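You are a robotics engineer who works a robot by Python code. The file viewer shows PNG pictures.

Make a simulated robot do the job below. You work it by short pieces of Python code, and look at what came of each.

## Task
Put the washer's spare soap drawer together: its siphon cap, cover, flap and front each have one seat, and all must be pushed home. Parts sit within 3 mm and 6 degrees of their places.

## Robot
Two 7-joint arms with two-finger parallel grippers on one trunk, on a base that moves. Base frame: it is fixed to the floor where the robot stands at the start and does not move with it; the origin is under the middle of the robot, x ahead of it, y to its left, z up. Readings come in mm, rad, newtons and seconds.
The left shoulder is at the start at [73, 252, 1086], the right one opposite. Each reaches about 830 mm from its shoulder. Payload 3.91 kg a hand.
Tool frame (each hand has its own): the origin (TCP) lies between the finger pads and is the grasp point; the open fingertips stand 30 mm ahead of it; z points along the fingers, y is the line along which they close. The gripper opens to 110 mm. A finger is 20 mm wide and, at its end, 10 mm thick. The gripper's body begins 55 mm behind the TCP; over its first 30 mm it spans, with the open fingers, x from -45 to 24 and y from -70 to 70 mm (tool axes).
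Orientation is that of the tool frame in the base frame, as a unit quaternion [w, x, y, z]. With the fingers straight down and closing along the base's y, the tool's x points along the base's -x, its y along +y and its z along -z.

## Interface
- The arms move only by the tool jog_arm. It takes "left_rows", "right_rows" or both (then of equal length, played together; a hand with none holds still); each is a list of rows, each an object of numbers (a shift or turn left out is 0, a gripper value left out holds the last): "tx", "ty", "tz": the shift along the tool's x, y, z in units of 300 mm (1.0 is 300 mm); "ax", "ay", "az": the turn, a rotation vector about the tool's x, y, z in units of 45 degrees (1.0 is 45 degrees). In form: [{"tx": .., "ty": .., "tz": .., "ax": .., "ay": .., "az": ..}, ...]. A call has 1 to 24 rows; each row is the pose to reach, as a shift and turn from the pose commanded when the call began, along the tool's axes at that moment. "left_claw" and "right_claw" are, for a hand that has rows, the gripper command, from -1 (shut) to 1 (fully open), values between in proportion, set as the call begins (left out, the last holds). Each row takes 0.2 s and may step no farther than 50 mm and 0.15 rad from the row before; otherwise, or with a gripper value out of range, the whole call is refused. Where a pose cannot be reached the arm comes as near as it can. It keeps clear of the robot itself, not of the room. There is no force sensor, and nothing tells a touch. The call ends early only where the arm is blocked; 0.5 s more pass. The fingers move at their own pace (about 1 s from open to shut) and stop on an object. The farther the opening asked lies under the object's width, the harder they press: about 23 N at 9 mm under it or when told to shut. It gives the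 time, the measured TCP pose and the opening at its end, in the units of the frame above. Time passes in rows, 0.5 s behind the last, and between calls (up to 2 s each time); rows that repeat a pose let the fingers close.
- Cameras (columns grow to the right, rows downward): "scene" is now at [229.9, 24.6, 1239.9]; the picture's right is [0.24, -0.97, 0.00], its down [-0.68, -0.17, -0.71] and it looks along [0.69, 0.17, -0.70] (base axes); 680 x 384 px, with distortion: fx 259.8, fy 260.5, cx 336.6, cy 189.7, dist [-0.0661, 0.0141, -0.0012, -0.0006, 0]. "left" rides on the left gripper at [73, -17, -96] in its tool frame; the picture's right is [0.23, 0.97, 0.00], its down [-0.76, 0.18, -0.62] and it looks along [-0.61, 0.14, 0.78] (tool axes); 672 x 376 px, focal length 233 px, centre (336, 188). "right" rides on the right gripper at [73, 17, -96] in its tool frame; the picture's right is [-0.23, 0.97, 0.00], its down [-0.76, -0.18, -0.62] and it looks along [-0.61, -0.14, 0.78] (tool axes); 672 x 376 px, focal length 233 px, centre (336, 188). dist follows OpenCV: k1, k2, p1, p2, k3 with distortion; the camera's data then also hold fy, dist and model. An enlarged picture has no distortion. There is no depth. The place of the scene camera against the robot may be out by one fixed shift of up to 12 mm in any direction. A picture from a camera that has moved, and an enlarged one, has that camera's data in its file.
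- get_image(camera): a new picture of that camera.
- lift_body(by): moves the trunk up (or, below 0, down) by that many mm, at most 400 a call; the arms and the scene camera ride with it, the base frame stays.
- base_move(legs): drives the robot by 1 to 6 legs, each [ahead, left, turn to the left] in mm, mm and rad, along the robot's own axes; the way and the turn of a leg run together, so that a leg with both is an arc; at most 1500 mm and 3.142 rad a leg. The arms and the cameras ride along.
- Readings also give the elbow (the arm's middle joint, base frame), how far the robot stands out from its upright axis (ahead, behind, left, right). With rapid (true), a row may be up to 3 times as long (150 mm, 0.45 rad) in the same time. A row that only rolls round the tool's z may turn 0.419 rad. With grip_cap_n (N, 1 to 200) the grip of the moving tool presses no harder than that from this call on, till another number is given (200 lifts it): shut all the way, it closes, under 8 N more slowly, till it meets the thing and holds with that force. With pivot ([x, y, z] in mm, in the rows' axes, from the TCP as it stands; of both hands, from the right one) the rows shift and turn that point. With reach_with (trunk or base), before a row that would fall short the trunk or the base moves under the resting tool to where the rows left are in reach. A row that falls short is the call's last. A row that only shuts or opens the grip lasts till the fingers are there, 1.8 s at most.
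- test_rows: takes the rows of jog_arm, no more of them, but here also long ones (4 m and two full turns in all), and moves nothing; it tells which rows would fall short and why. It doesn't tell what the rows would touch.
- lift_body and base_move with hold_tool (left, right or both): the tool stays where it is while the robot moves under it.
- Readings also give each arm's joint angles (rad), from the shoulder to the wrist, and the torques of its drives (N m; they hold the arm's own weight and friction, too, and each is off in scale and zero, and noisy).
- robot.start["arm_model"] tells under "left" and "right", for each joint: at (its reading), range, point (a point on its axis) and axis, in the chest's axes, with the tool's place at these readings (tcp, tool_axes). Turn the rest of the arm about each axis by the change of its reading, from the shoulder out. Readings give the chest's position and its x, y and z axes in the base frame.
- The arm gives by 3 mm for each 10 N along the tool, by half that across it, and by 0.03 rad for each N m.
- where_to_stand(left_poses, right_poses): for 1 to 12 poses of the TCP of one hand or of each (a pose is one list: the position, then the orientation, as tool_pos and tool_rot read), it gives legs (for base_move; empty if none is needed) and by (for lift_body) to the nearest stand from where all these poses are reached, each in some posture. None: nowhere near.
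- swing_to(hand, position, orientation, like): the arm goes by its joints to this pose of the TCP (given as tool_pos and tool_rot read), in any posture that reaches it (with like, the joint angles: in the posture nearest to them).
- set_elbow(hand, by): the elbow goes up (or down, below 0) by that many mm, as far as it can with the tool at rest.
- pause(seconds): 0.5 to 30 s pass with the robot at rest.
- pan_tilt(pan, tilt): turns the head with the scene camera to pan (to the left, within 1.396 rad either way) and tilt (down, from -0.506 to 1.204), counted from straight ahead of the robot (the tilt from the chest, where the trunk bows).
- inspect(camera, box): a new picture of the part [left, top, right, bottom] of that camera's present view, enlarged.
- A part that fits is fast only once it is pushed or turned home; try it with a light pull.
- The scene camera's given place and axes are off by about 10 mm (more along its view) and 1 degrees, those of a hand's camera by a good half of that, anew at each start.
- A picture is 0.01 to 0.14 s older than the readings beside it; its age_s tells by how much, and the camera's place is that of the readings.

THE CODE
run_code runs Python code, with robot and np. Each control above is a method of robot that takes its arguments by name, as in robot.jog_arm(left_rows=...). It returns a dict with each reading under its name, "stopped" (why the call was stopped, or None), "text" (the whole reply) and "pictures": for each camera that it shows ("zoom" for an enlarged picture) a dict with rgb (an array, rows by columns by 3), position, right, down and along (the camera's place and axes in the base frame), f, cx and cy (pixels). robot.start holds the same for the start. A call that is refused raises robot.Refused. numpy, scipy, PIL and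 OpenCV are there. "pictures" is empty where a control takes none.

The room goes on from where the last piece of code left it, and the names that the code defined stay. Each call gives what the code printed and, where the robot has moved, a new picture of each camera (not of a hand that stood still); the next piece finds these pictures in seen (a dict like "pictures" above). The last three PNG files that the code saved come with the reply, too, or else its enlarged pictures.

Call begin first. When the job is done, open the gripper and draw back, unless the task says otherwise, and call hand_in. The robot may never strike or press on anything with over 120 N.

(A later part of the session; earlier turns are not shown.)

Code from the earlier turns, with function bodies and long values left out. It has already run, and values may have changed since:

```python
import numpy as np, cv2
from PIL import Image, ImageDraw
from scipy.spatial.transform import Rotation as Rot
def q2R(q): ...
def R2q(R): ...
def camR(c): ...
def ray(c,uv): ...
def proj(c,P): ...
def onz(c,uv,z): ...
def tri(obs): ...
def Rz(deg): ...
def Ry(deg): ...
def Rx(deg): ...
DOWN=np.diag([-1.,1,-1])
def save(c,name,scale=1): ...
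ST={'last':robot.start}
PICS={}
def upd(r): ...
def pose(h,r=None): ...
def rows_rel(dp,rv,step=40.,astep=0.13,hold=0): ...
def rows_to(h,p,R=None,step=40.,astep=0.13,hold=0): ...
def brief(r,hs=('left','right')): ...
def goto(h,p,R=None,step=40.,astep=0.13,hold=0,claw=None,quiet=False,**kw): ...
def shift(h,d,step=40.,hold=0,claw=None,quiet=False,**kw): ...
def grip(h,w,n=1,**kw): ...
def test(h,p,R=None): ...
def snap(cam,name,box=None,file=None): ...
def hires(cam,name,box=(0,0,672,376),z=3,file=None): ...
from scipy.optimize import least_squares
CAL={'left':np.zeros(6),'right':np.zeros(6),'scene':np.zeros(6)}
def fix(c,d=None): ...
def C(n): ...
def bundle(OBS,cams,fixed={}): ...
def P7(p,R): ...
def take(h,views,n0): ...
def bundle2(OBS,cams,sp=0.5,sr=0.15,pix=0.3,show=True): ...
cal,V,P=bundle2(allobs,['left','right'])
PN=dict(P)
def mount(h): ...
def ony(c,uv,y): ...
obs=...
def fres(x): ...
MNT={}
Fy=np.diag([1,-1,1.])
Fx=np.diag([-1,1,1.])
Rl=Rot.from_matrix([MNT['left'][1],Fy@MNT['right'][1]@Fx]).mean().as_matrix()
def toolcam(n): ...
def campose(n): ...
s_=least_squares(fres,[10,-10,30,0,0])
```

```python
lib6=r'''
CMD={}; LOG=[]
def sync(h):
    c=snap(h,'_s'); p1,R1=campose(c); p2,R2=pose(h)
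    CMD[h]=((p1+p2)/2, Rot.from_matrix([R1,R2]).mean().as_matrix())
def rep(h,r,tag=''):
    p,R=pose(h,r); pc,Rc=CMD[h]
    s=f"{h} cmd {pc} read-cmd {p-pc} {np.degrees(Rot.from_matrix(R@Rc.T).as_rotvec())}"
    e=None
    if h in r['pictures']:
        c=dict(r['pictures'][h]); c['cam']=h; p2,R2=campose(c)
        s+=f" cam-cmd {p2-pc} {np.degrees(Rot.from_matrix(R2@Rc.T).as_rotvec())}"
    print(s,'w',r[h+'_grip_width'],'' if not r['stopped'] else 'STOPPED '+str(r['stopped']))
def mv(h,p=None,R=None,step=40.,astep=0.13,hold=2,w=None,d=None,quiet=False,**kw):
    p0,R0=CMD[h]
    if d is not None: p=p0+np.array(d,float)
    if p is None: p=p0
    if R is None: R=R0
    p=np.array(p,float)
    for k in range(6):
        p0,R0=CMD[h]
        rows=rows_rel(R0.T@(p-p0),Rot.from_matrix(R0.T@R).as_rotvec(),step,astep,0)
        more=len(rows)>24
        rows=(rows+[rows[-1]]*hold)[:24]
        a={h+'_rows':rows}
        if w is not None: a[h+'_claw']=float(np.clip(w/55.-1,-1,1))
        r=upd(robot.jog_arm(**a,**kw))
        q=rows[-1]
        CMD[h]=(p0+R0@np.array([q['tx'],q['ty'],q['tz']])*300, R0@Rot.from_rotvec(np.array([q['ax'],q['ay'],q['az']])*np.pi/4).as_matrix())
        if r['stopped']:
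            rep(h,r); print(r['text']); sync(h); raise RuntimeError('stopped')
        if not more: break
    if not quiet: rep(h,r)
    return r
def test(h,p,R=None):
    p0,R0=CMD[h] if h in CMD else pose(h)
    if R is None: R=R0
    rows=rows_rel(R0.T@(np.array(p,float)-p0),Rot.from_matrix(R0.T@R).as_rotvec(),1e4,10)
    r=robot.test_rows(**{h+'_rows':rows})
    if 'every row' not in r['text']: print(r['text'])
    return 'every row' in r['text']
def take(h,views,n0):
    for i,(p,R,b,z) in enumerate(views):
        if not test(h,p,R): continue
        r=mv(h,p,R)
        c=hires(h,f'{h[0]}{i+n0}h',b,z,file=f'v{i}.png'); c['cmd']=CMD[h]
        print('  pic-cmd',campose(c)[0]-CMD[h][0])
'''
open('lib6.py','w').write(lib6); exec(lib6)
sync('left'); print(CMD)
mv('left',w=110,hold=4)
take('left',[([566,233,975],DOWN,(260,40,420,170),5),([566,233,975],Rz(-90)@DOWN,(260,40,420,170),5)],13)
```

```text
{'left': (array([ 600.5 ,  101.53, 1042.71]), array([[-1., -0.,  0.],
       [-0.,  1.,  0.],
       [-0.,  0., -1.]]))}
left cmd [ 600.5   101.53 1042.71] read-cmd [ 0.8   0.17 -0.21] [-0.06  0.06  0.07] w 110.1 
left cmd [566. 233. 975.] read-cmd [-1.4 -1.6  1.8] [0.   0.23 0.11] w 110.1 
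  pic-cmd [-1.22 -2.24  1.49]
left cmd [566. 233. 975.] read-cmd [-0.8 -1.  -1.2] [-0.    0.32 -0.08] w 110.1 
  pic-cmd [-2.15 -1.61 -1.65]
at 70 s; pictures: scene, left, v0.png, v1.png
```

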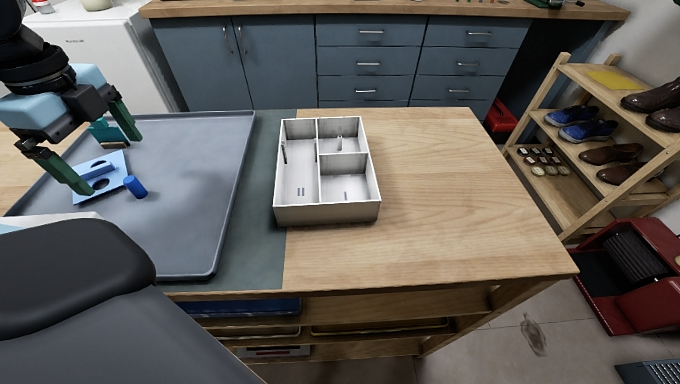

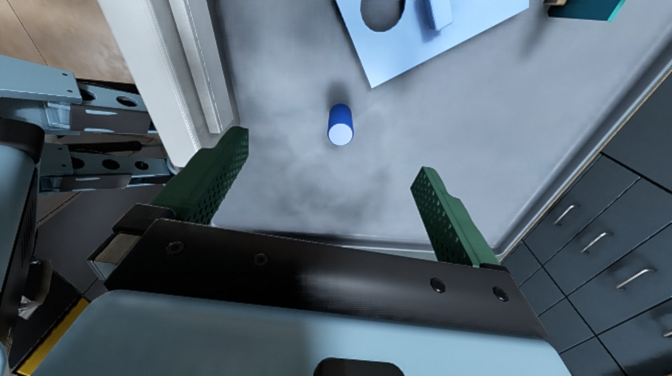

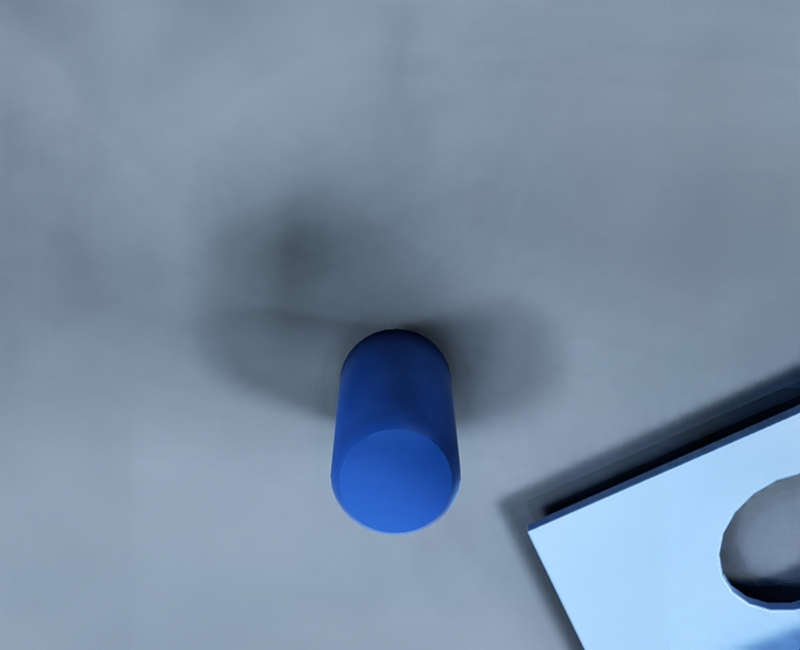

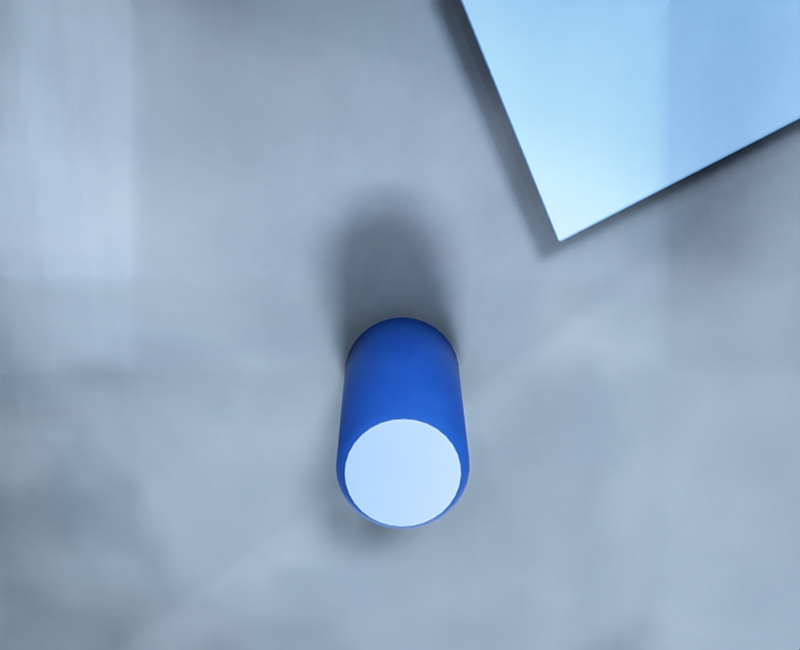

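```python
a,b=C('l13h'),C('l14h')
top,e=tri([(a,(396,481)),(b,(403,473))]); print(top,e)
print('A',tri([(a,(528,529)),(b,(560,241))]))
def circle(c,ctr,r,n=60):
    t=np.linspace(0,2*np.pi,n); return proj(c,np.array(ctr)+r*np.stack([np.cos(t),np.sin(t),0*t],1))
def overlay(c,polys,file,cols=None,crop=None,scale=1):
    im=Image.fromarray(c['rgb'])
    if scale!=1: im=im.resize((int(im.width*scale),int(im.height*scale)),Image.BICUBIC)
    d=ImageDraw.Draw(im)
    for i,p in enumerate(polys):
        d.line([tuple(x*scale-0.5) for x in p],fill=(cols[i] if cols else (255,0,0)),width=1)
    if crop: im=im.crop([int(x*scale) for x in crop])
    im.save(file)
for c,(u0,u1,v) in [(a,(331,461,476)),(b,(336,470,468))]:
    print('dia',np.linalg.norm(onz(c,(u0,v),top[2]-2)-onz(c,(u1,v),top[2]-2)))
for c,v in [(a,(397,329)),(b,(403,317))]:
    for z in [858,860,862,864,866]: print(z,np.linalg.norm((onz(c,v,z)-top)[:2]),end='; ')
    print()
```

```text
[566.33 233.09 903.55] [0.3, 0.3]
A (array([585.02, 263.91, 872.15]), [0.36, 0.36])
dia 20.834978536208517
dia 20.98454337731746
858 8.649883778362504; 860 9.338438958448721; 862 10.027110975978669; 864 10.715877304772581; 866 11.404720857597216; 
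858 8.367834414150254; 860 9.044096330831676; 862 9.720458380727289; 864 10.39690102159783; 866 11.073409484242667;
at 70 s; pictures: none, as the robot has not moved
```

```python
e1=PN['BR']-PN['FR']+PN['BL']-PN['FL']; e1[2]=0; e1/=np.linalg.norm(e1); e2=np.cross([0,0,1],e1)
YAW=np.degrees(np.arctan2(e1[1],e1[0])); print(YAW)
RD=Rz(YAW)@DOWN
capP=top.copy()
def meas(h):
    c=snap(h,'_s'); p1,R1=campose(c); p2,R2=pose(h)
    return (p1+p2)/2, Rot.from_matrix([R1,R2]).mean().as_matrix()
mv('left',[capP[0],capP[1],975],RD,w=46)
mv('left',[capP[0],capP[1],940],RD,step=20)
p,R=meas('left'); print('meas',p)
c=hires('left','cap1',(270,100,410,220),5,file='a.png')
```

```text
9.644152144710988
left cmd [566.33 233.09 975.  ] read-cmd [-0.83 -1.39 -1.6 ] [ 0.1   0.12 -0.  ] w 46.4 
left cmd [566.33 233.09 940.  ] read-cmd [ 1.07 -2.49 -1.1 ] [ 0.1   0.12 -0.13] w 46.4 
meas [566.81 230.85 939.09]
at 75 s; pictures: scene, left, a.png
```

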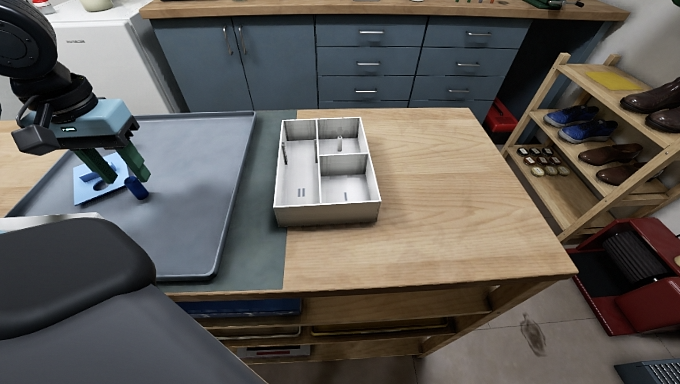

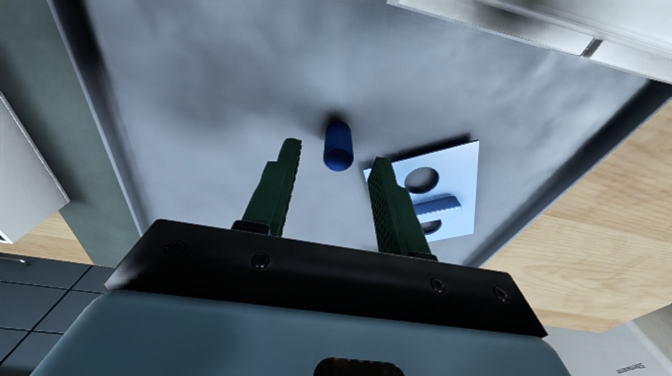

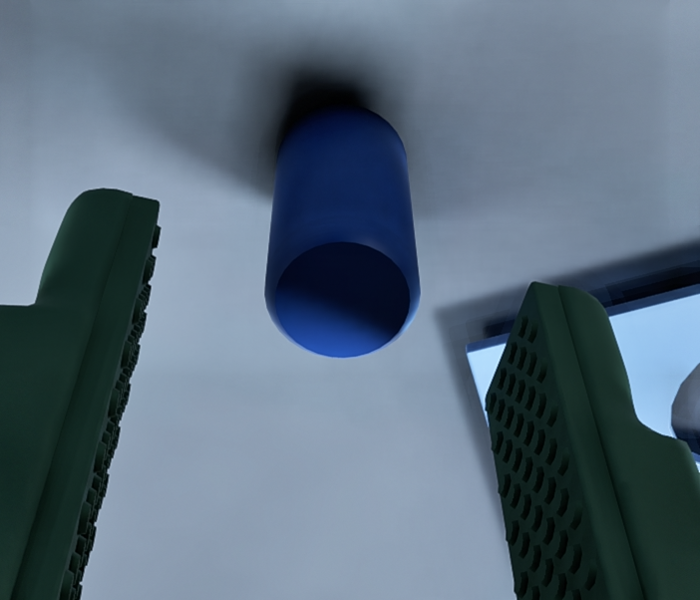

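```python
tc=toolcam('cap1'); q=onz(tc,(343,300),p[2]-capP[2]); print('cap in tool',q, 'world',onz(C('cap1'),(343,300),capP[2]))
R0=CMD['left'][1]
mv('left',d=R0@np.array([q[0],q[1],0]))
mv('left',d=[0,0,911.5-p[2]],step=15)
p,R=meas('left'); print('meas',p)
c=hires('left','cap2',(270,100,410,230),5,file='a.png')
```

```text
cap in tool [-0.61  1.91 35.54] world [566.47 233.19 903.55]
left cmd [566.61 235.08 940.  ] read-cmd [ 0.39 -1.78 -1.9 ] [ 0.1   0.12 -0.13] w 46.4 
left cmd [566.61 235.08 912.41] read-cmd [-1.51 -1.38 -3.01] [ 0.1   0.12 -0.13] w 46.4 
meas [564.65 233.47 910.18]
at 76 s; pictures: scene, left, a.png
```

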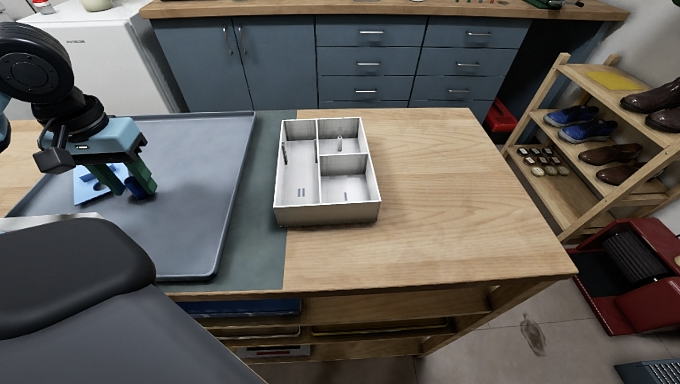

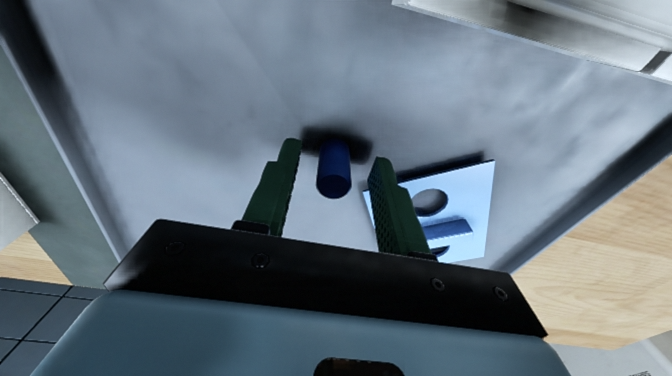

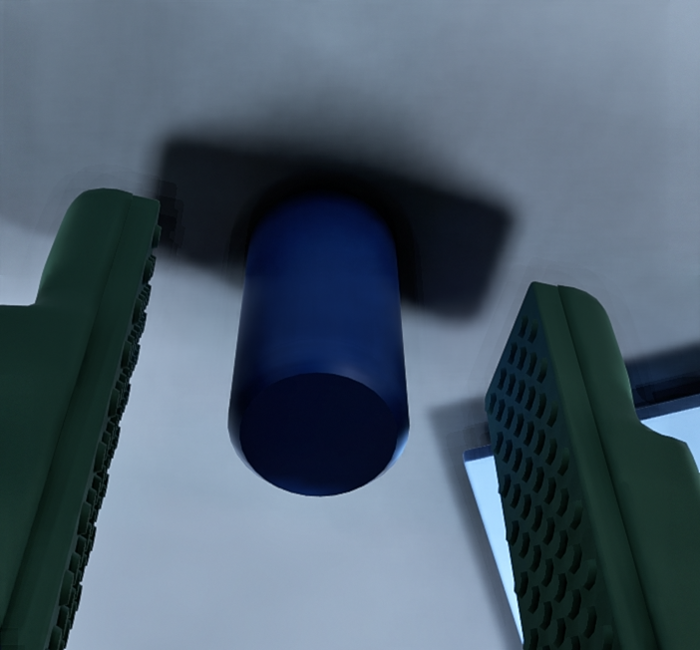

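```python
tc=toolcam('cap2'); q=onz(tc,(319,434),p[2]-capP[2]); print('cap in tool',q, 'world',onz(C('cap2'),(319,434),capP[2]))
b=C('l14h'); dflat=np.linalg.norm(onz(b,(345,473),capP[2])-onz(b,(461,473),capP[2])); print(dflat)
print(np.linalg.norm(onz(tc,(239,434),q[2])-onz(tc,(399,434),q[2])))
R0=CMD['left'][1]
mv('left',d=R0@np.array([q[0],q[1],0])*0.8)
mv('left',w=0,hold=6)
c=hires('left','cap3',(270,100,410,230),5,file='a.png')
mv('left',d=[0,0,30],step=15)
mv('left',d=[0,0,70],step=35)
c=hires('left','cap4',(270,100,410,230),5,file='b.png')
```

```text
cap in tool [-1.08 -0.77  6.63] world [565.92 232.88 903.55]
18.00297436691067
18.21590757585723
left cmd [567.57 234.62 912.41] read-cmd [-1.17 -0.62 -2.11] [ 0.1   0.12 -0.13] w 46.4 
left cmd [567.57 234.62 912.41] read-cmd [-1.07 -0.62 -2.01] [ 0.1   0.12 -0.13] w 20.0 
left cmd [567.57 234.62 942.41] read-cmd [ 0.53 -0.92 -2.31] [ 0.1   0.12 -0.13] w 20.0 
left cmd [ 567.57  234.62 1012.41] read-cmd [-1.57  0.18 -3.71] [ 0.1   0.12 -0.13] w 20.0
at 81 s; pictures: scene, left, a.png, b.png
```

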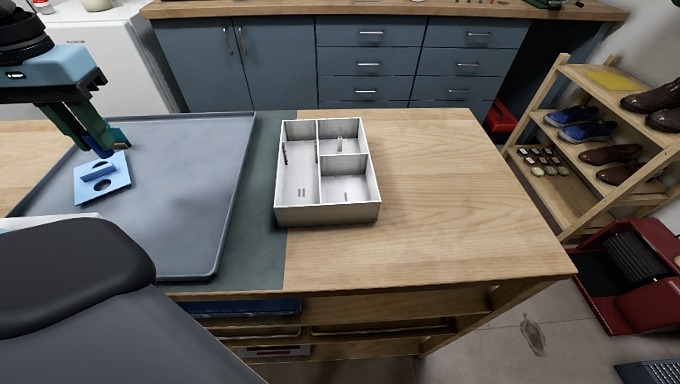

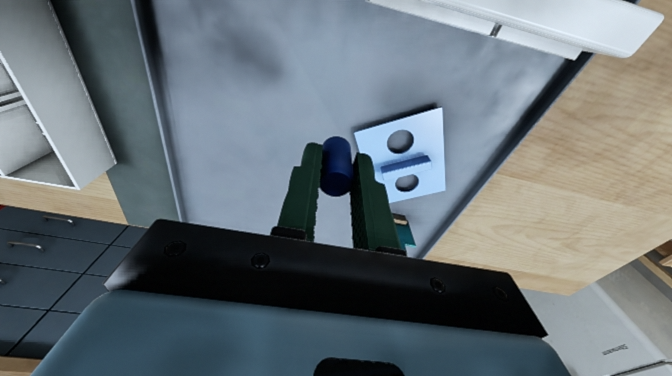

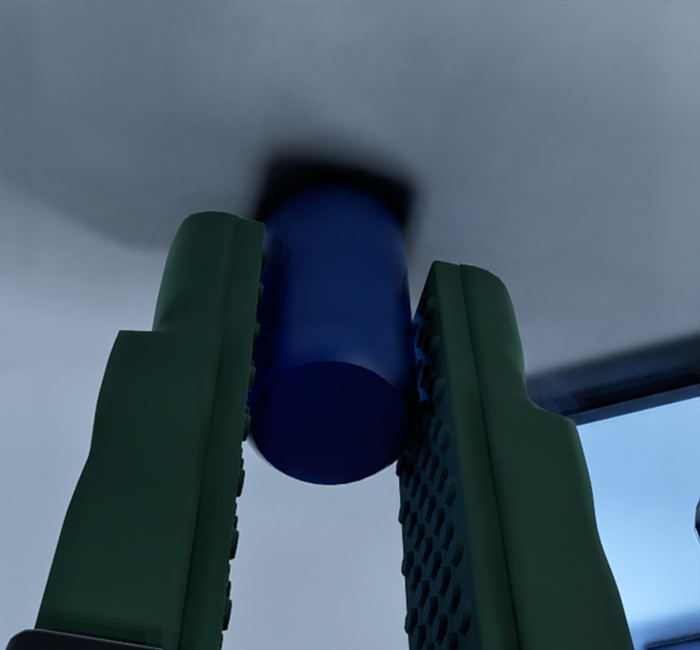

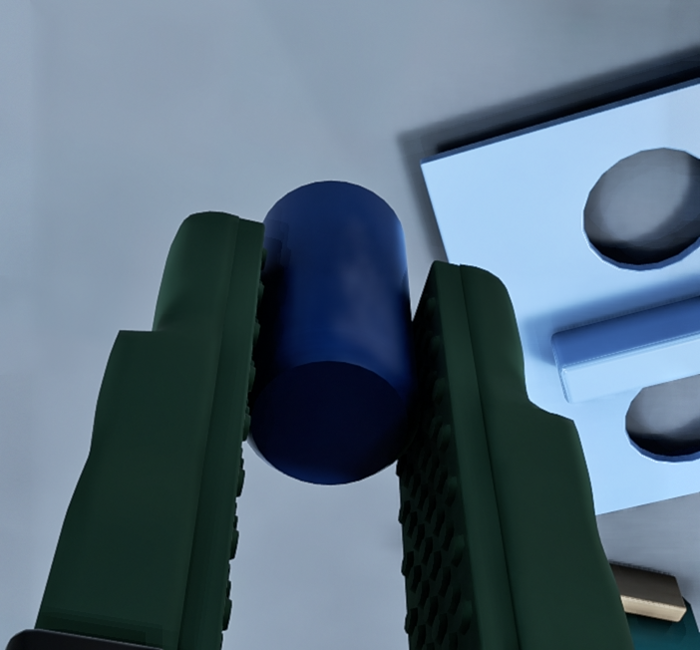

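```python
tubeP=PN['tube'].copy()
RS=Rz(YAW-90)@DOWN
print(test('left',[tubeP[0],tubeP[1],1012],RS))
mv('left',[tubeP[0],tubeP[1],1012],RS)
mv('left',[tubeP[0],tubeP[1],971],RS,step=20)
p,R=meas('left'); print('meas',p)
c=hires('left','cap5',(270,70,410,200),5,file='a.png')
snap('scene','s5',[310,105,370,165],'b.png');
```

```text
True
left cmd [ 723.45 -108.62 1012.  ] read-cmd [-1.15  0.12 -3.5 ] [-0.18  0.15 -0.08] w 20.0 
left cmd [ 723.45 -108.62  971.  ] read-cmd [-1.05 -1.28 -2.  ] [0.07 0.09 0.01] w 20.0 
meas [ 721.65 -110.39  969.34]
at 85 s; pictures: scene, left, a.png, b.png
```

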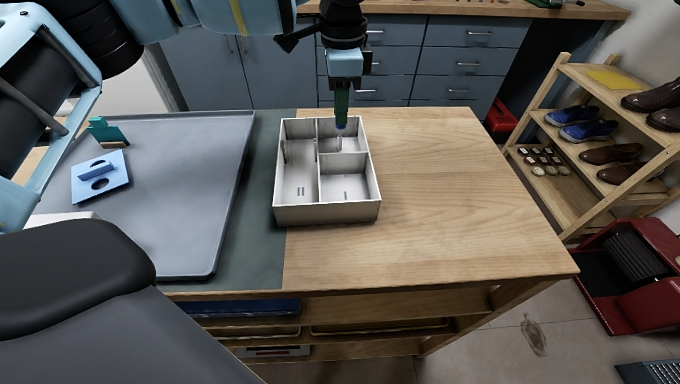

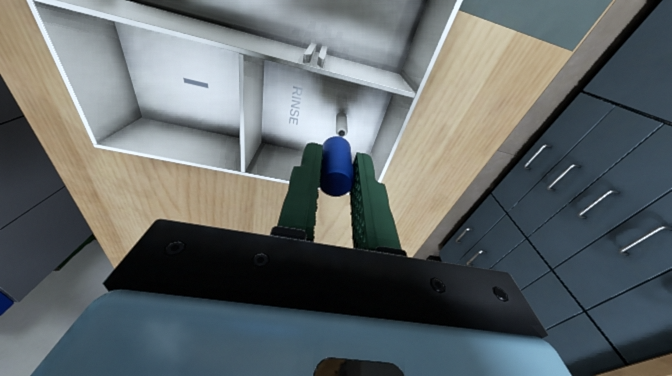

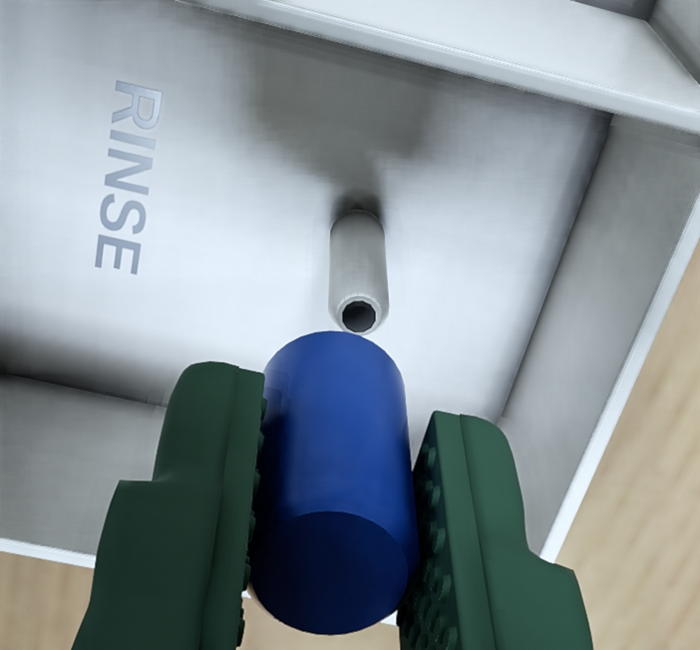

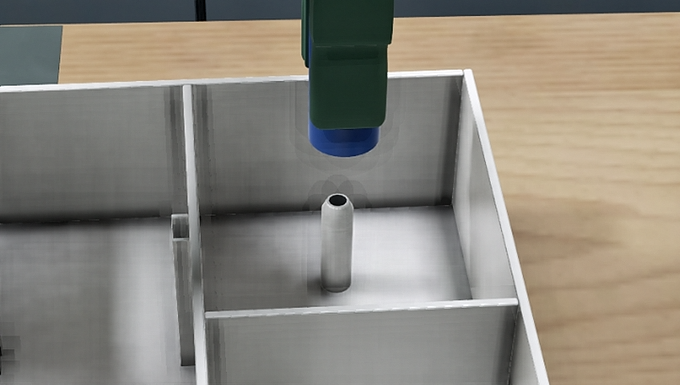

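```python
tc=toolcam('cap5')
capT=onz(tc,(328,573),6.9); print('cap top in tool',capT)
tq=onz(tc,(358.5,316),p[2]-tubeP[2]); print('tube in tool',tq,'world',onz(C('cap5'),(358.5,316),tubeP[2]))
print('tube dia',np.linalg.norm(onz(tc,(329,305),tq[2]+2)-onz(tc,(389,305),tq[2]+2)))
overlay(tc,[circle(tc,capT,9),circle(tc,capT+[0,0,40],10.4),circle(tc,tq,3),circle(tc,tq+[0,0,31.5],4.8)],'c.png')
R0=CMD['left'][1]
d=R0@np.array([tq[0]-capT[0],tq[1]-capT[1],0]); print(d,d@e1,d@e2)
mv('left',d=d)
mv('left',d=[0,0,-(tq[2]-47-4)],step=10)
p,R=meas('left'); print('meas',p)
c=hires('left','cap6',(270,70,410,200),5,file='a.png')
snap('scene','s6',[310,105,370,165],'b.png');
```

```text
cap top in tool [ 0.5  -0.09  6.9 ]
tube in tool [ 1.58  3.86 72.35] world [ 724.3  -108.86  896.99]
tube dia 9.466205547725105
[3.71 1.73 0.  ] 3.948670359475349 1.0841762233066548
left cmd [ 727.17 -106.89  971.  ] read-cmd [-1.67 -0.41 -2.8 ] [0.07 0.09 0.01] w 20.0 
left cmd [ 727.17 -106.89  949.65] read-cmd [-1.57 -0.91 -1.45] [0.07 0.09 0.01] w 20.0 
meas [ 725.14 -108.25  948.19]
at 87 s; pictures: scene, left, c.png, a.png, b.png
```

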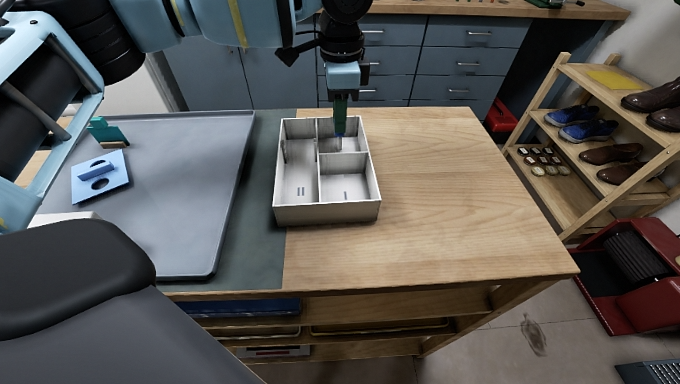

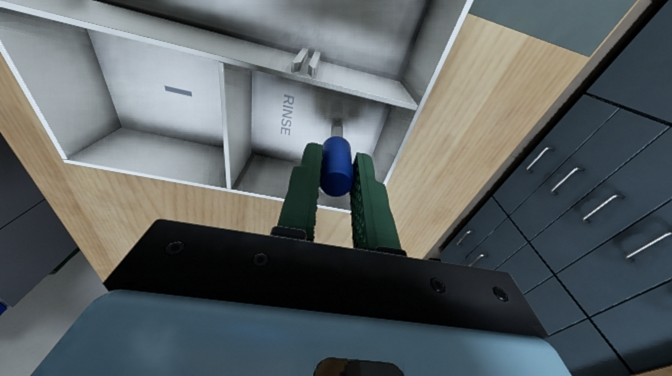

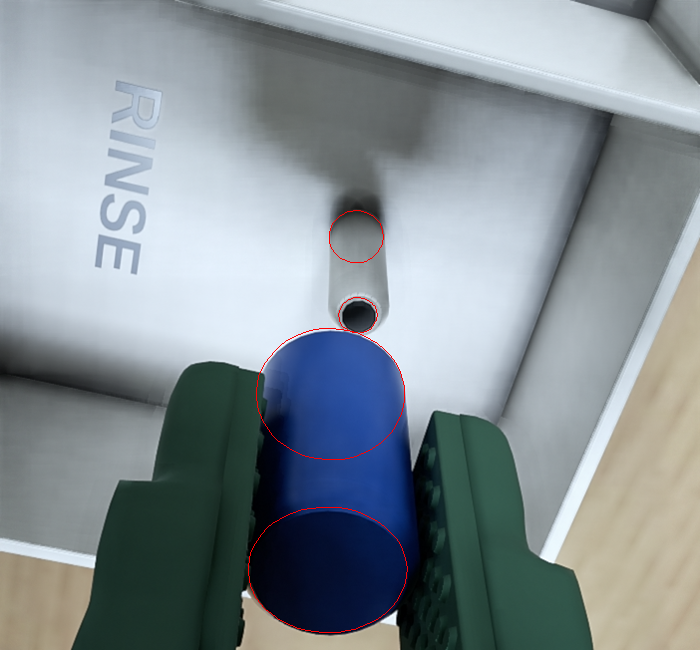

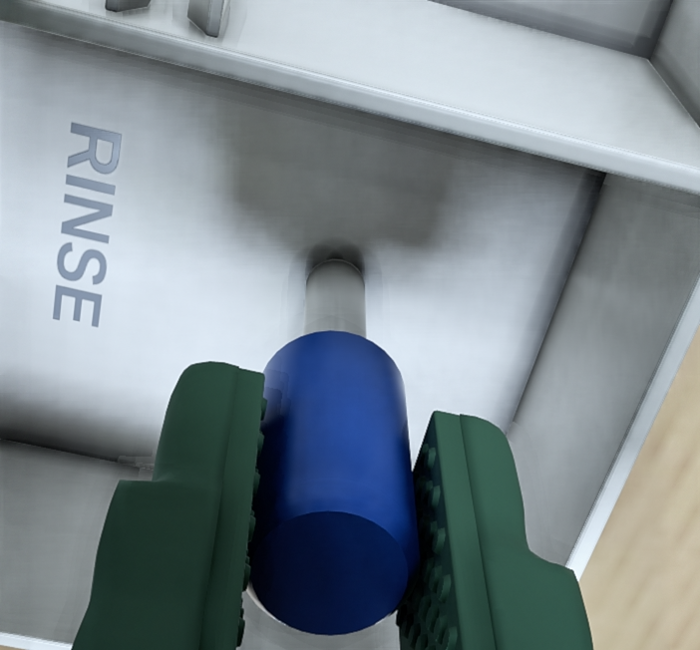

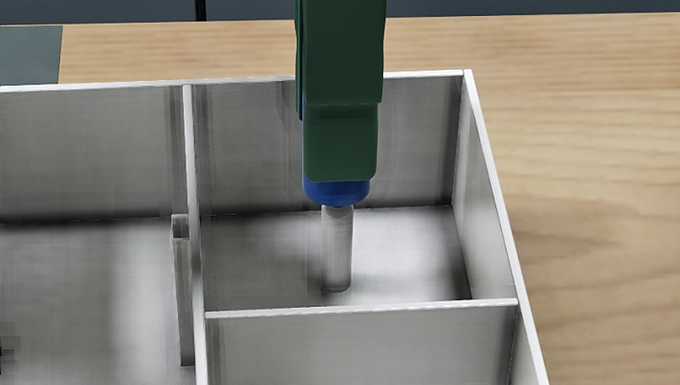

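```python
lib7=r'''
def jac(h,r):
    m=robot.start['arm_model'][h]; q=np.array(r[h+'_joint angles'])-np.array(m['at'])
    pts=np.array(m['point'],float); ax=np.array(m['axis'],float); tcp=np.array(m['tcp'],float)
    for i in range(7):
        Rm=Rot.from_rotvec(ax[i]/np.linalg.norm(ax[i])*q[i]).as_matrix()
        pts[i+1:]=(pts[i+1:]-pts[i])@Rm.T+pts[i]; ax[i+1:]=ax[i+1:]@Rm.T; tcp=Rm@(tcp-pts[i])+pts[i]
    Cx=np.array(r['chest axes']).T
    Jv=np.cross(ax,tcp-pts)@Cx.T/1000.
    return Jv, Cx@tcp+np.array(r['chest position'])
def force(h,r,r0):
    J,_=jac(h,r); dt=np.array(r[h+'_joint torques'])-np.array(r0[h+'_joint torques'])
    w=1/np.array([.6,.6,.4,.3,.12,.12,.1])
    return -np.linalg.lstsq(J*w[:,None],dt*w,rcond=None)[0]
def down(h,steps,r0=None,fmax=25,**kw):
    for s in steps:
        r=mv(h,d=[0,0,-s],step=3,hold=1,quiet=True,**kw)
        if r0 is None: r0=r
        p,R=pose(h); F=force(h,r,r0)
        print('cmd z %.1f'%CMD[h][0][2],'read',p,'err',p-CMD[h][0],'rot',np.degrees(Rot.from_matrix(R@CMD[h][1].T).as_rotvec()),'F',F,'w',r[h+'_grip_width'])
        if F[2]>fmax: print('force limit'); break
    return r0
'''
open('lib7.py','w').write(lib7); exec(lib7)
print(jac('left',ST['last'])[1],pose('left')[0])
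mv('left',d=-0.4*e2)
r0=down('left',[2,3,3,3,4,4],fmax=10)
c=hires('left','cap7',(270,70,410,200),5,file='a.png')
snap('scene','s7',[310,105,370,165],'b.png');
```

```text
[ 726.12 -107.28  947.94] [ 725.6 -107.8  948.2]
left cmd [ 727.23 -107.29  949.65] read-cmd [-1.63 -0.51 -1.55] [0.07 0.09 0.01] w 20.0 
cmd z 947.6 read [ 724.9 -107.6  945.1] err [-2.33 -0.31 -2.55] rot [0.07 0.09 0.01] F [-0. -0. -0.] w 20.0
cmd z 944.6 read [ 725.9 -108.1  942.4] err [-1.33 -0.81 -2.25] rot [0.07 0.09 0.01] F [-0.03 -0.02 -0.06] w 20.0
cmd z 941.6 read [ 726.7 -108.3  939.6] err [-0.53 -1.01 -2.05] rot [0.07 0.09 0.01] F [ 0.03  0.04 -0.12] w 20.0
cmd z 938.6 read [ 726.2 -108.   936.8] err [-1.03 -0.71 -1.85] rot [0.07 0.09 0.01] F [-0.41 -0.06  0.34] w 20.0
cmd z 934.6 read [ 727.  -107.4  932.5] err [-0.23 -0.11 -2.15] rot [0.07 0.09 0.01] F [-0.25  0.05  0.72] w 20.0
cmd z 930.6 read [ 725.8 -106.9  927.8] err [-1.43  0.39 -2.85] rot [0.07 0.09 0.01] F [ 0.1  -0.19 -0.24] w 20.0
at 91 s; pictures: scene, left, a.png, b.png
```

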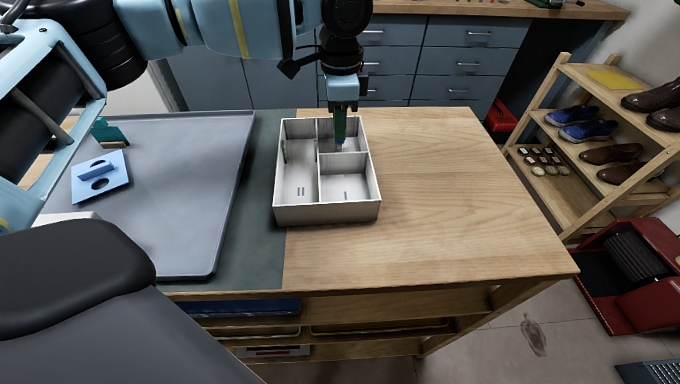

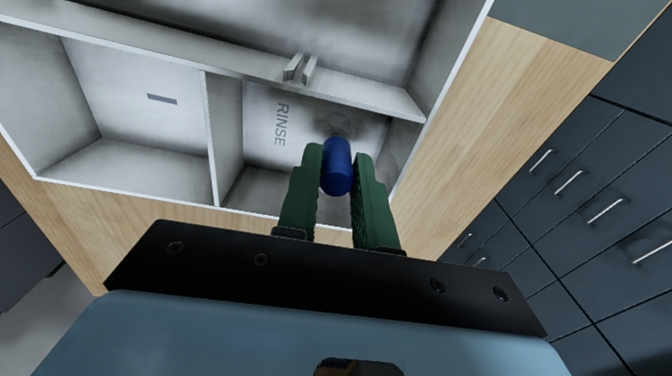

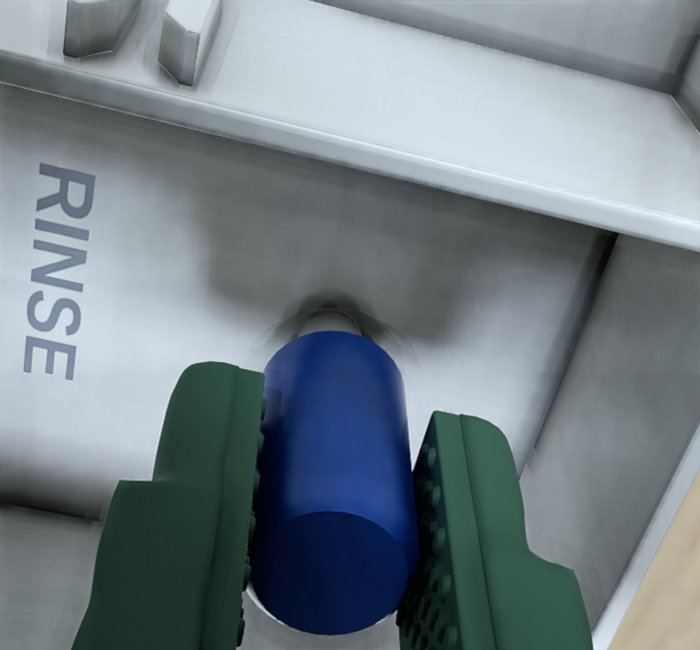

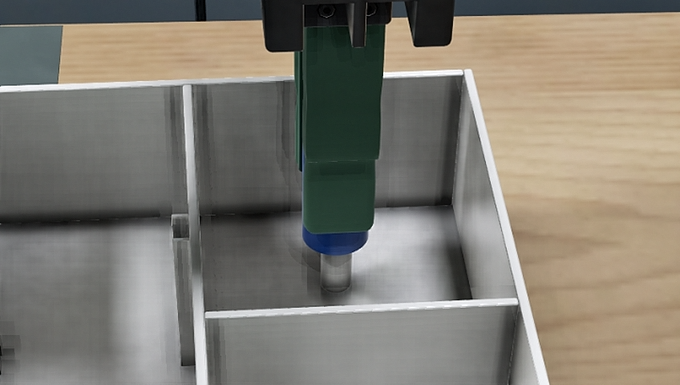

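```python
r0=down('left',[3,2,2,2,2,2,2,2,2,2,2,2,2],r0=r0,fmax=24)
c=hires('left','cap8',(270,70,410,200),5,file='a.png')
snap('scene','s8',[310,105,370,165],'b.png');
```

```text
cmd z 927.6 read [ 726.9 -108.2  926.8] err [-0.33 -0.91 -0.85] rot [0.07 0.09 0.01] F [ 0.05 -0.1  -0.1 ] w 20.0
cmd z 925.6 read [ 725.6 -109.   923.2] err [-1.63 -1.71 -2.45] rot [0.07 0.09 0.01] F [ 0.16 -0.21 -0.16] w 20.0
cmd z 923.6 read [ 725.1 -108.2  922.5] err [-2.13 -0.91 -1.15] rot [0.07 0.09 0.01] F [0.1  0.04 0.21] w 20.0
cmd z 921.6 read [ 725.4 -107.5  920. ] err [-1.83 -0.21 -1.65] rot [0.07 0.09 0.01] F [ 0.13  0.2  -0.09] w 20.0
cmd z 919.6 read [ 725.3 -107.4  917.2] err [-1.93 -0.11 -2.45] rot [0.07 0.09 0.01] F [ 0.05 -0.01 -0.23] w 20.0
cmd z 917.6 read [ 726.5 -107.1  915.6] err [-0.73  0.19 -2.05] rot [0.07 0.09 0.01] F [ 0.26 -0.07 -0.11] w 20.0
cmd z 915.6 read [ 725.3 -107.6  913.3] err [-1.93 -0.31 -2.35] rot [0.07 0.09 0.01] F [ 0.32 -0.25 -0.13] w 20.0
cmd z 913.6 read [ 726.6 -107.4  910.2] err [-0.63 -0.11 -3.45] rot [0.06 0.25 0.01] F [-0.1  -0.02 -0.07] w 20.0
cmd z 911.6 read [ 726.7 -108.2  909.6] err [-0.53 -0.91 -2.05] rot [0.07 0.09 0.01] F [-0.23  0.13  0.45] w 20.0
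cmd z 909.6 read [ 725.  -107.9  909.9] err [-2.23 -0.61  0.25] rot [-0.    0.    0.01] F [ 0.82 -0.05  1.73] w 20.0
cmd z 907.6 read [ 725.  -107.9  909.9] err [-2.23 -0.61  2.25] rot [-0.    0.    0.01] F [-0.67  1.76  7.19] w 20.0
cmd z 905.6 read [ 725.  -108.1  909.9] err [-2.23 -0.81  4.25] rot [-0.    0.    0.01] F [0.1  1.36 7.88] w 20.0
cmd z 903.6 read [ 725.  -108.1  909.9] err [-2.23 -0.81  6.25] rot [-0.07 -0.09  0.01] F [-1.    3.05 13.49] w 20.0
at 98 s; pictures: scene, left, a.png, b.png
```

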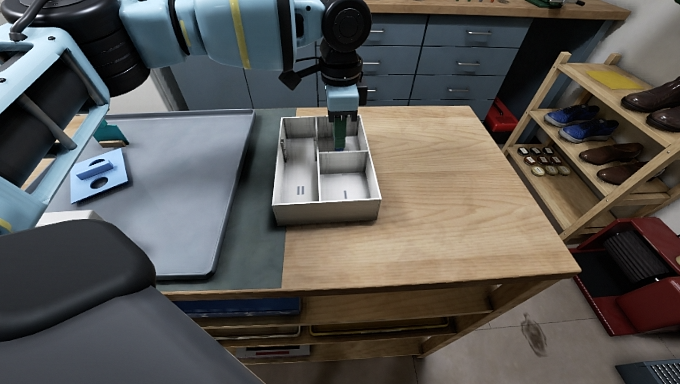

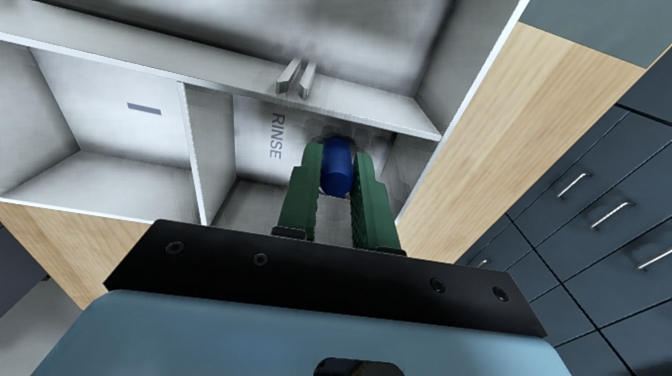

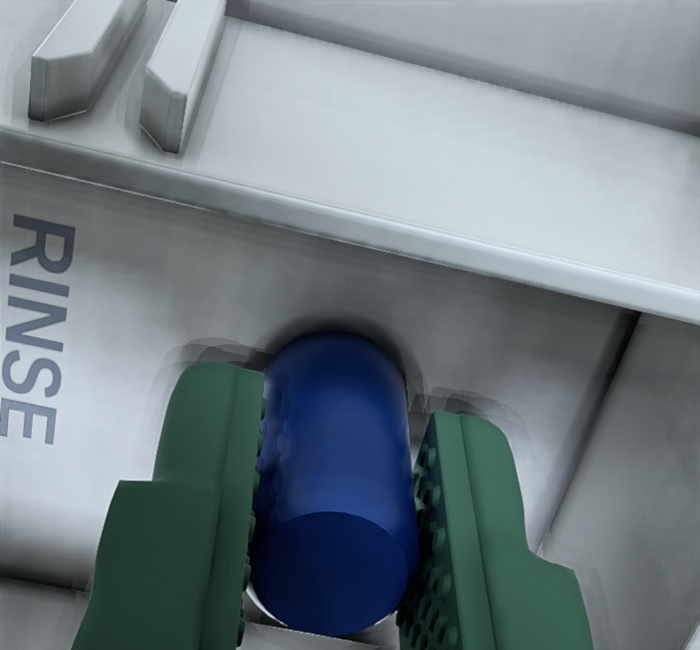

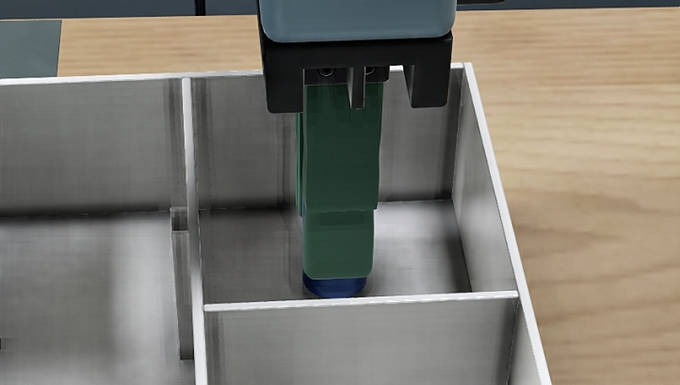

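```python
r0=down('left',[2,2,2,2],r0=r0,fmax=26)
c=hires('left','cap9',(270,70,410,200),5,file='a.png')
snap('scene','s9',[310,105,370,165],'b.png');
print(ST['last']['chest position'])
```

```text
cmd z 901.6 read [ 725.  -108.1  909.9] err [-2.23 -0.81  8.25] rot [-0.07 -0.09  0.01] F [-1.32  4.16 16.78] w 20.0
cmd z 899.6 read [ 725.  -108.1  909.9] err [-2.23 -0.81 10.25] rot [-0.15 -0.18  0.01] F [-1.45  4.9  19.88] w 20.0
cmd z 897.6 read [ 725.  -108.1  909.8] err [-2.23 -0.81 12.15] rot [-0.15 -0.18  0.01] F [-0.83  4.63 20.45] w 20.0
cmd z 895.6 read [ 725.  -108.2  909.8] err [-2.23 -0.91 14.15] rot [-0.31 -0.19  0.01] F [-1.    5.18 23.4 ] w 20.0
[139.9, -114.9, 1081.5]
at 100 s; pictures: scene, a.png, b.png
```

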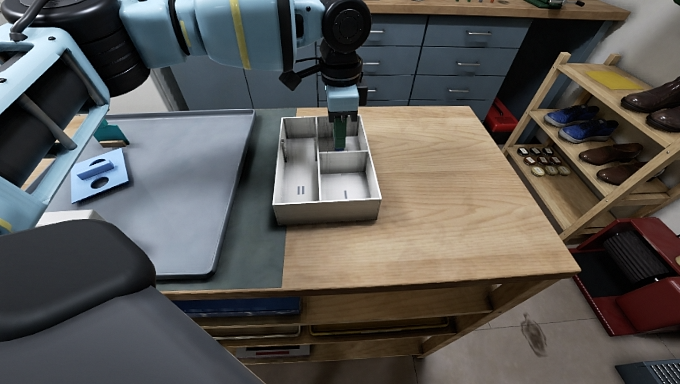

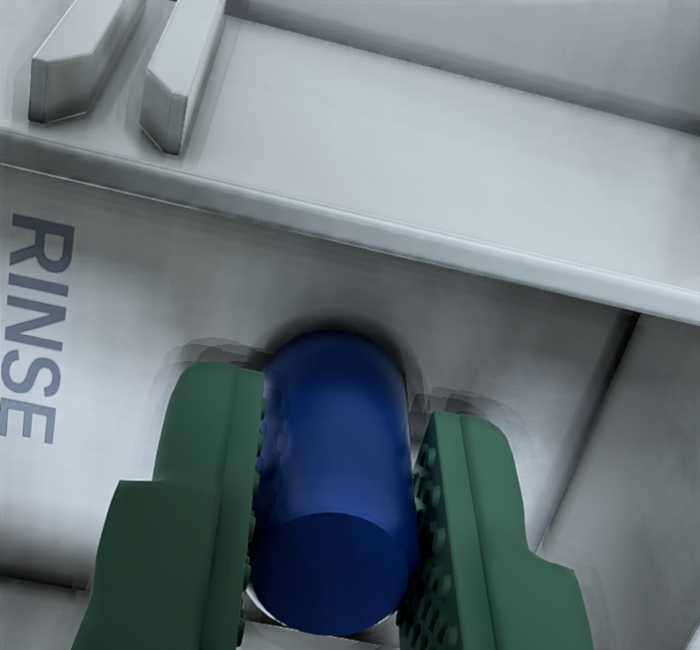

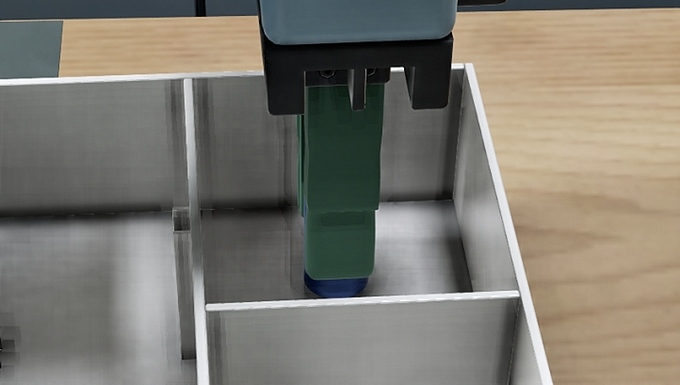

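```python
r0=down('left',[-8,-6,-2.4],r0=r0,fmax=99)
c=hires('left','cap10',(200,20,520,240),2,file='a.png'); snap('scene','s10',[270,105,390,235])
r0=down('left',[-2,-2],r0=r0,fmax=99)
c=hires('left','cap11',(200,20,520,240),2,file='b.png'); snap('scene','s11',[270,105,390,235])
Image.fromarray(np.vstack([PICS['s10']['rgb'],PICS['s11']['rgb']])).save('c.png')
```

```text
cmd z 903.6 read [ 725.1 -108.2  909.8] err [-2.13 -0.91  6.15] rot [-0.24 -0.1   0.01] F [-0.84  3.   10.97] w 20.0
cmd z 909.6 read [ 725.4 -108.4  910. ] err [-1.83 -1.11  0.35] rot [-0.24 -0.1   0.01] F [-0.17  0.88  2.87] w 20.0
cmd z 912.0 read [ 725.9 -109.5  909.1] err [-1.33 -2.21 -2.95] rot [-0.24 -0.1   0.01] F [ 0.69 -0.74 -2.57] w 20.0
cmd z 914.0 read [ 726.7 -108.7  910.6] err [-0.53 -1.41 -3.45] rot [-0.15 -0.18  0.01] F [ 1.01 -0.18 -2.81] w 20.0
cmd z 916.0 read [ 727.3 -107.5  913.3] err [ 0.07 -0.21 -2.75] rot [-0.15 -0.18  0.01] F [ 0.87 -0.26 -2.93] w 20.0
at 103 s; pictures: scene, left, a.png, b.png, c.png
```

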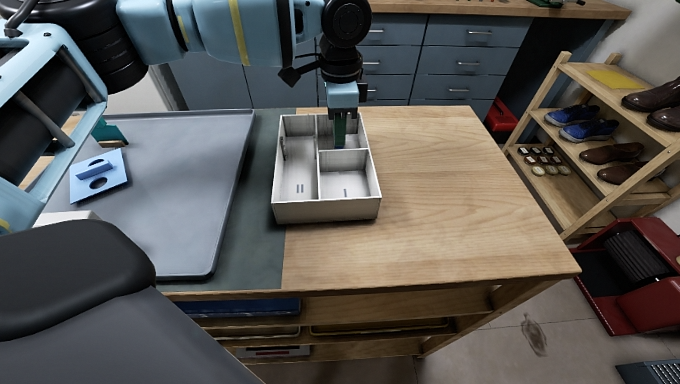

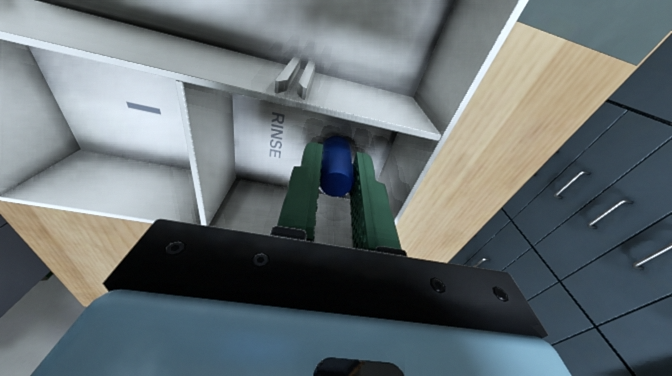

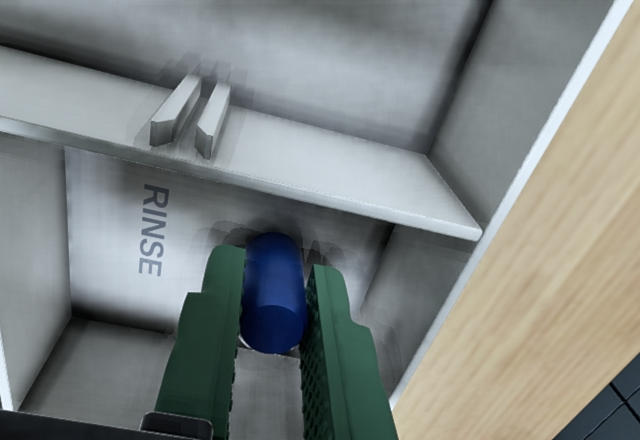

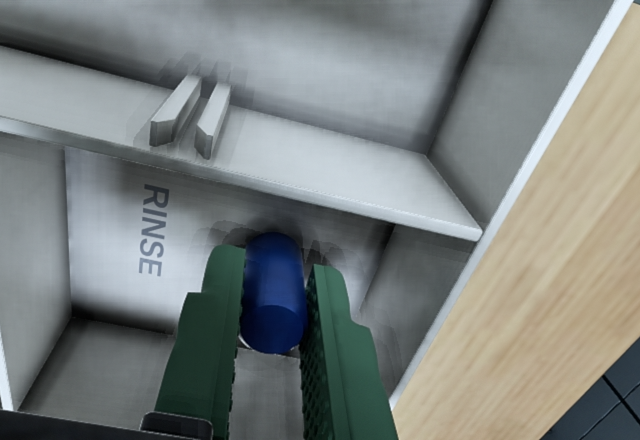

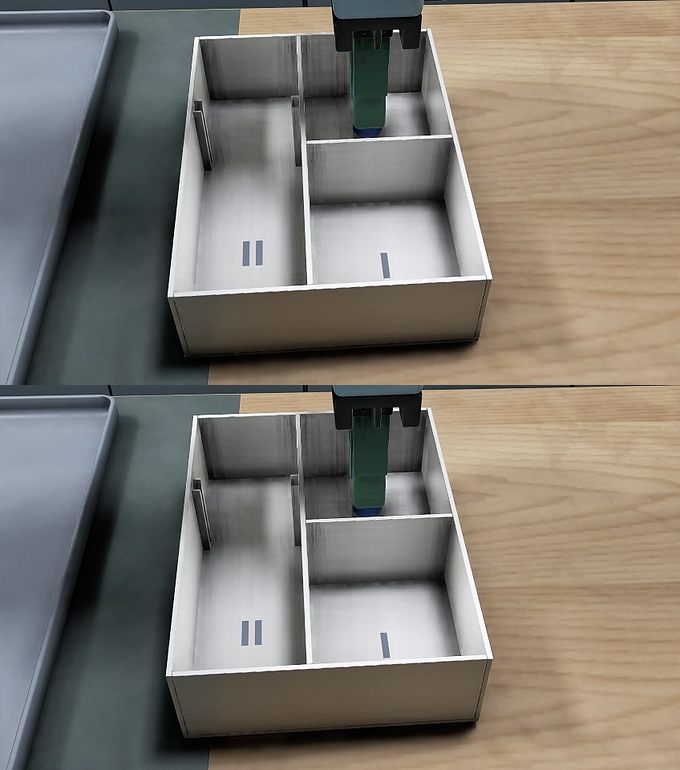

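```python
r0=down('left',[2,2,2],r0=r0,fmax=10)
mv('left',w=36,hold=4)
mv('left',d=[0,0,40],step=15)
mv('left',d=[0,0,70])
mv('left',[660,-70,1030],RS,w=110,hold=3)
c=hires('left','l15h',(130,0,600,250),2,file='a.png')
```

```text
cmd z 914.0 read [ 726.2 -107.8  911.5] err [-1.03 -0.51 -2.55] rot [-0.15 -0.18  0.01] F [ 0.85 -0.46 -2.46] w 20.0
cmd z 912.0 read [ 726.6 -108.9  909.4] err [-0.63 -1.61 -2.65] rot [-0.24 -0.1   0.01] F [ 1.14 -0.61 -2.37] w 20.0
cmd z 910.0 read [ 726.8 -108.8  909.1] err [-0.43 -1.51 -0.95] rot [-0.07 -0.09  0.01] F [0.55 0.38 0.76] w 20.0
left cmd [ 727.23 -107.29  910.05] read-cmd [-1.93 -0.81 -1.45] [-0.07 -0.09  0.01] w 35.9 
left cmd [ 727.23 -107.29  950.05] read-cmd [-0.03 -1.81 -2.15] [-0.15 -0.18  0.01] w 35.9 
left cmd [ 727.23 -107.29 1020.05] read-cmd [-0.63 -0.01 -2.15] [-0.07 -0.09  0.01] w 35.9 
left cmd [ 660.  -70. 1030.] read-cmd [-0.5  1.5 -2.3] [-0.25  0.06  0.01] w 110.0
at 110 s; pictures: scene, left, a.png
```

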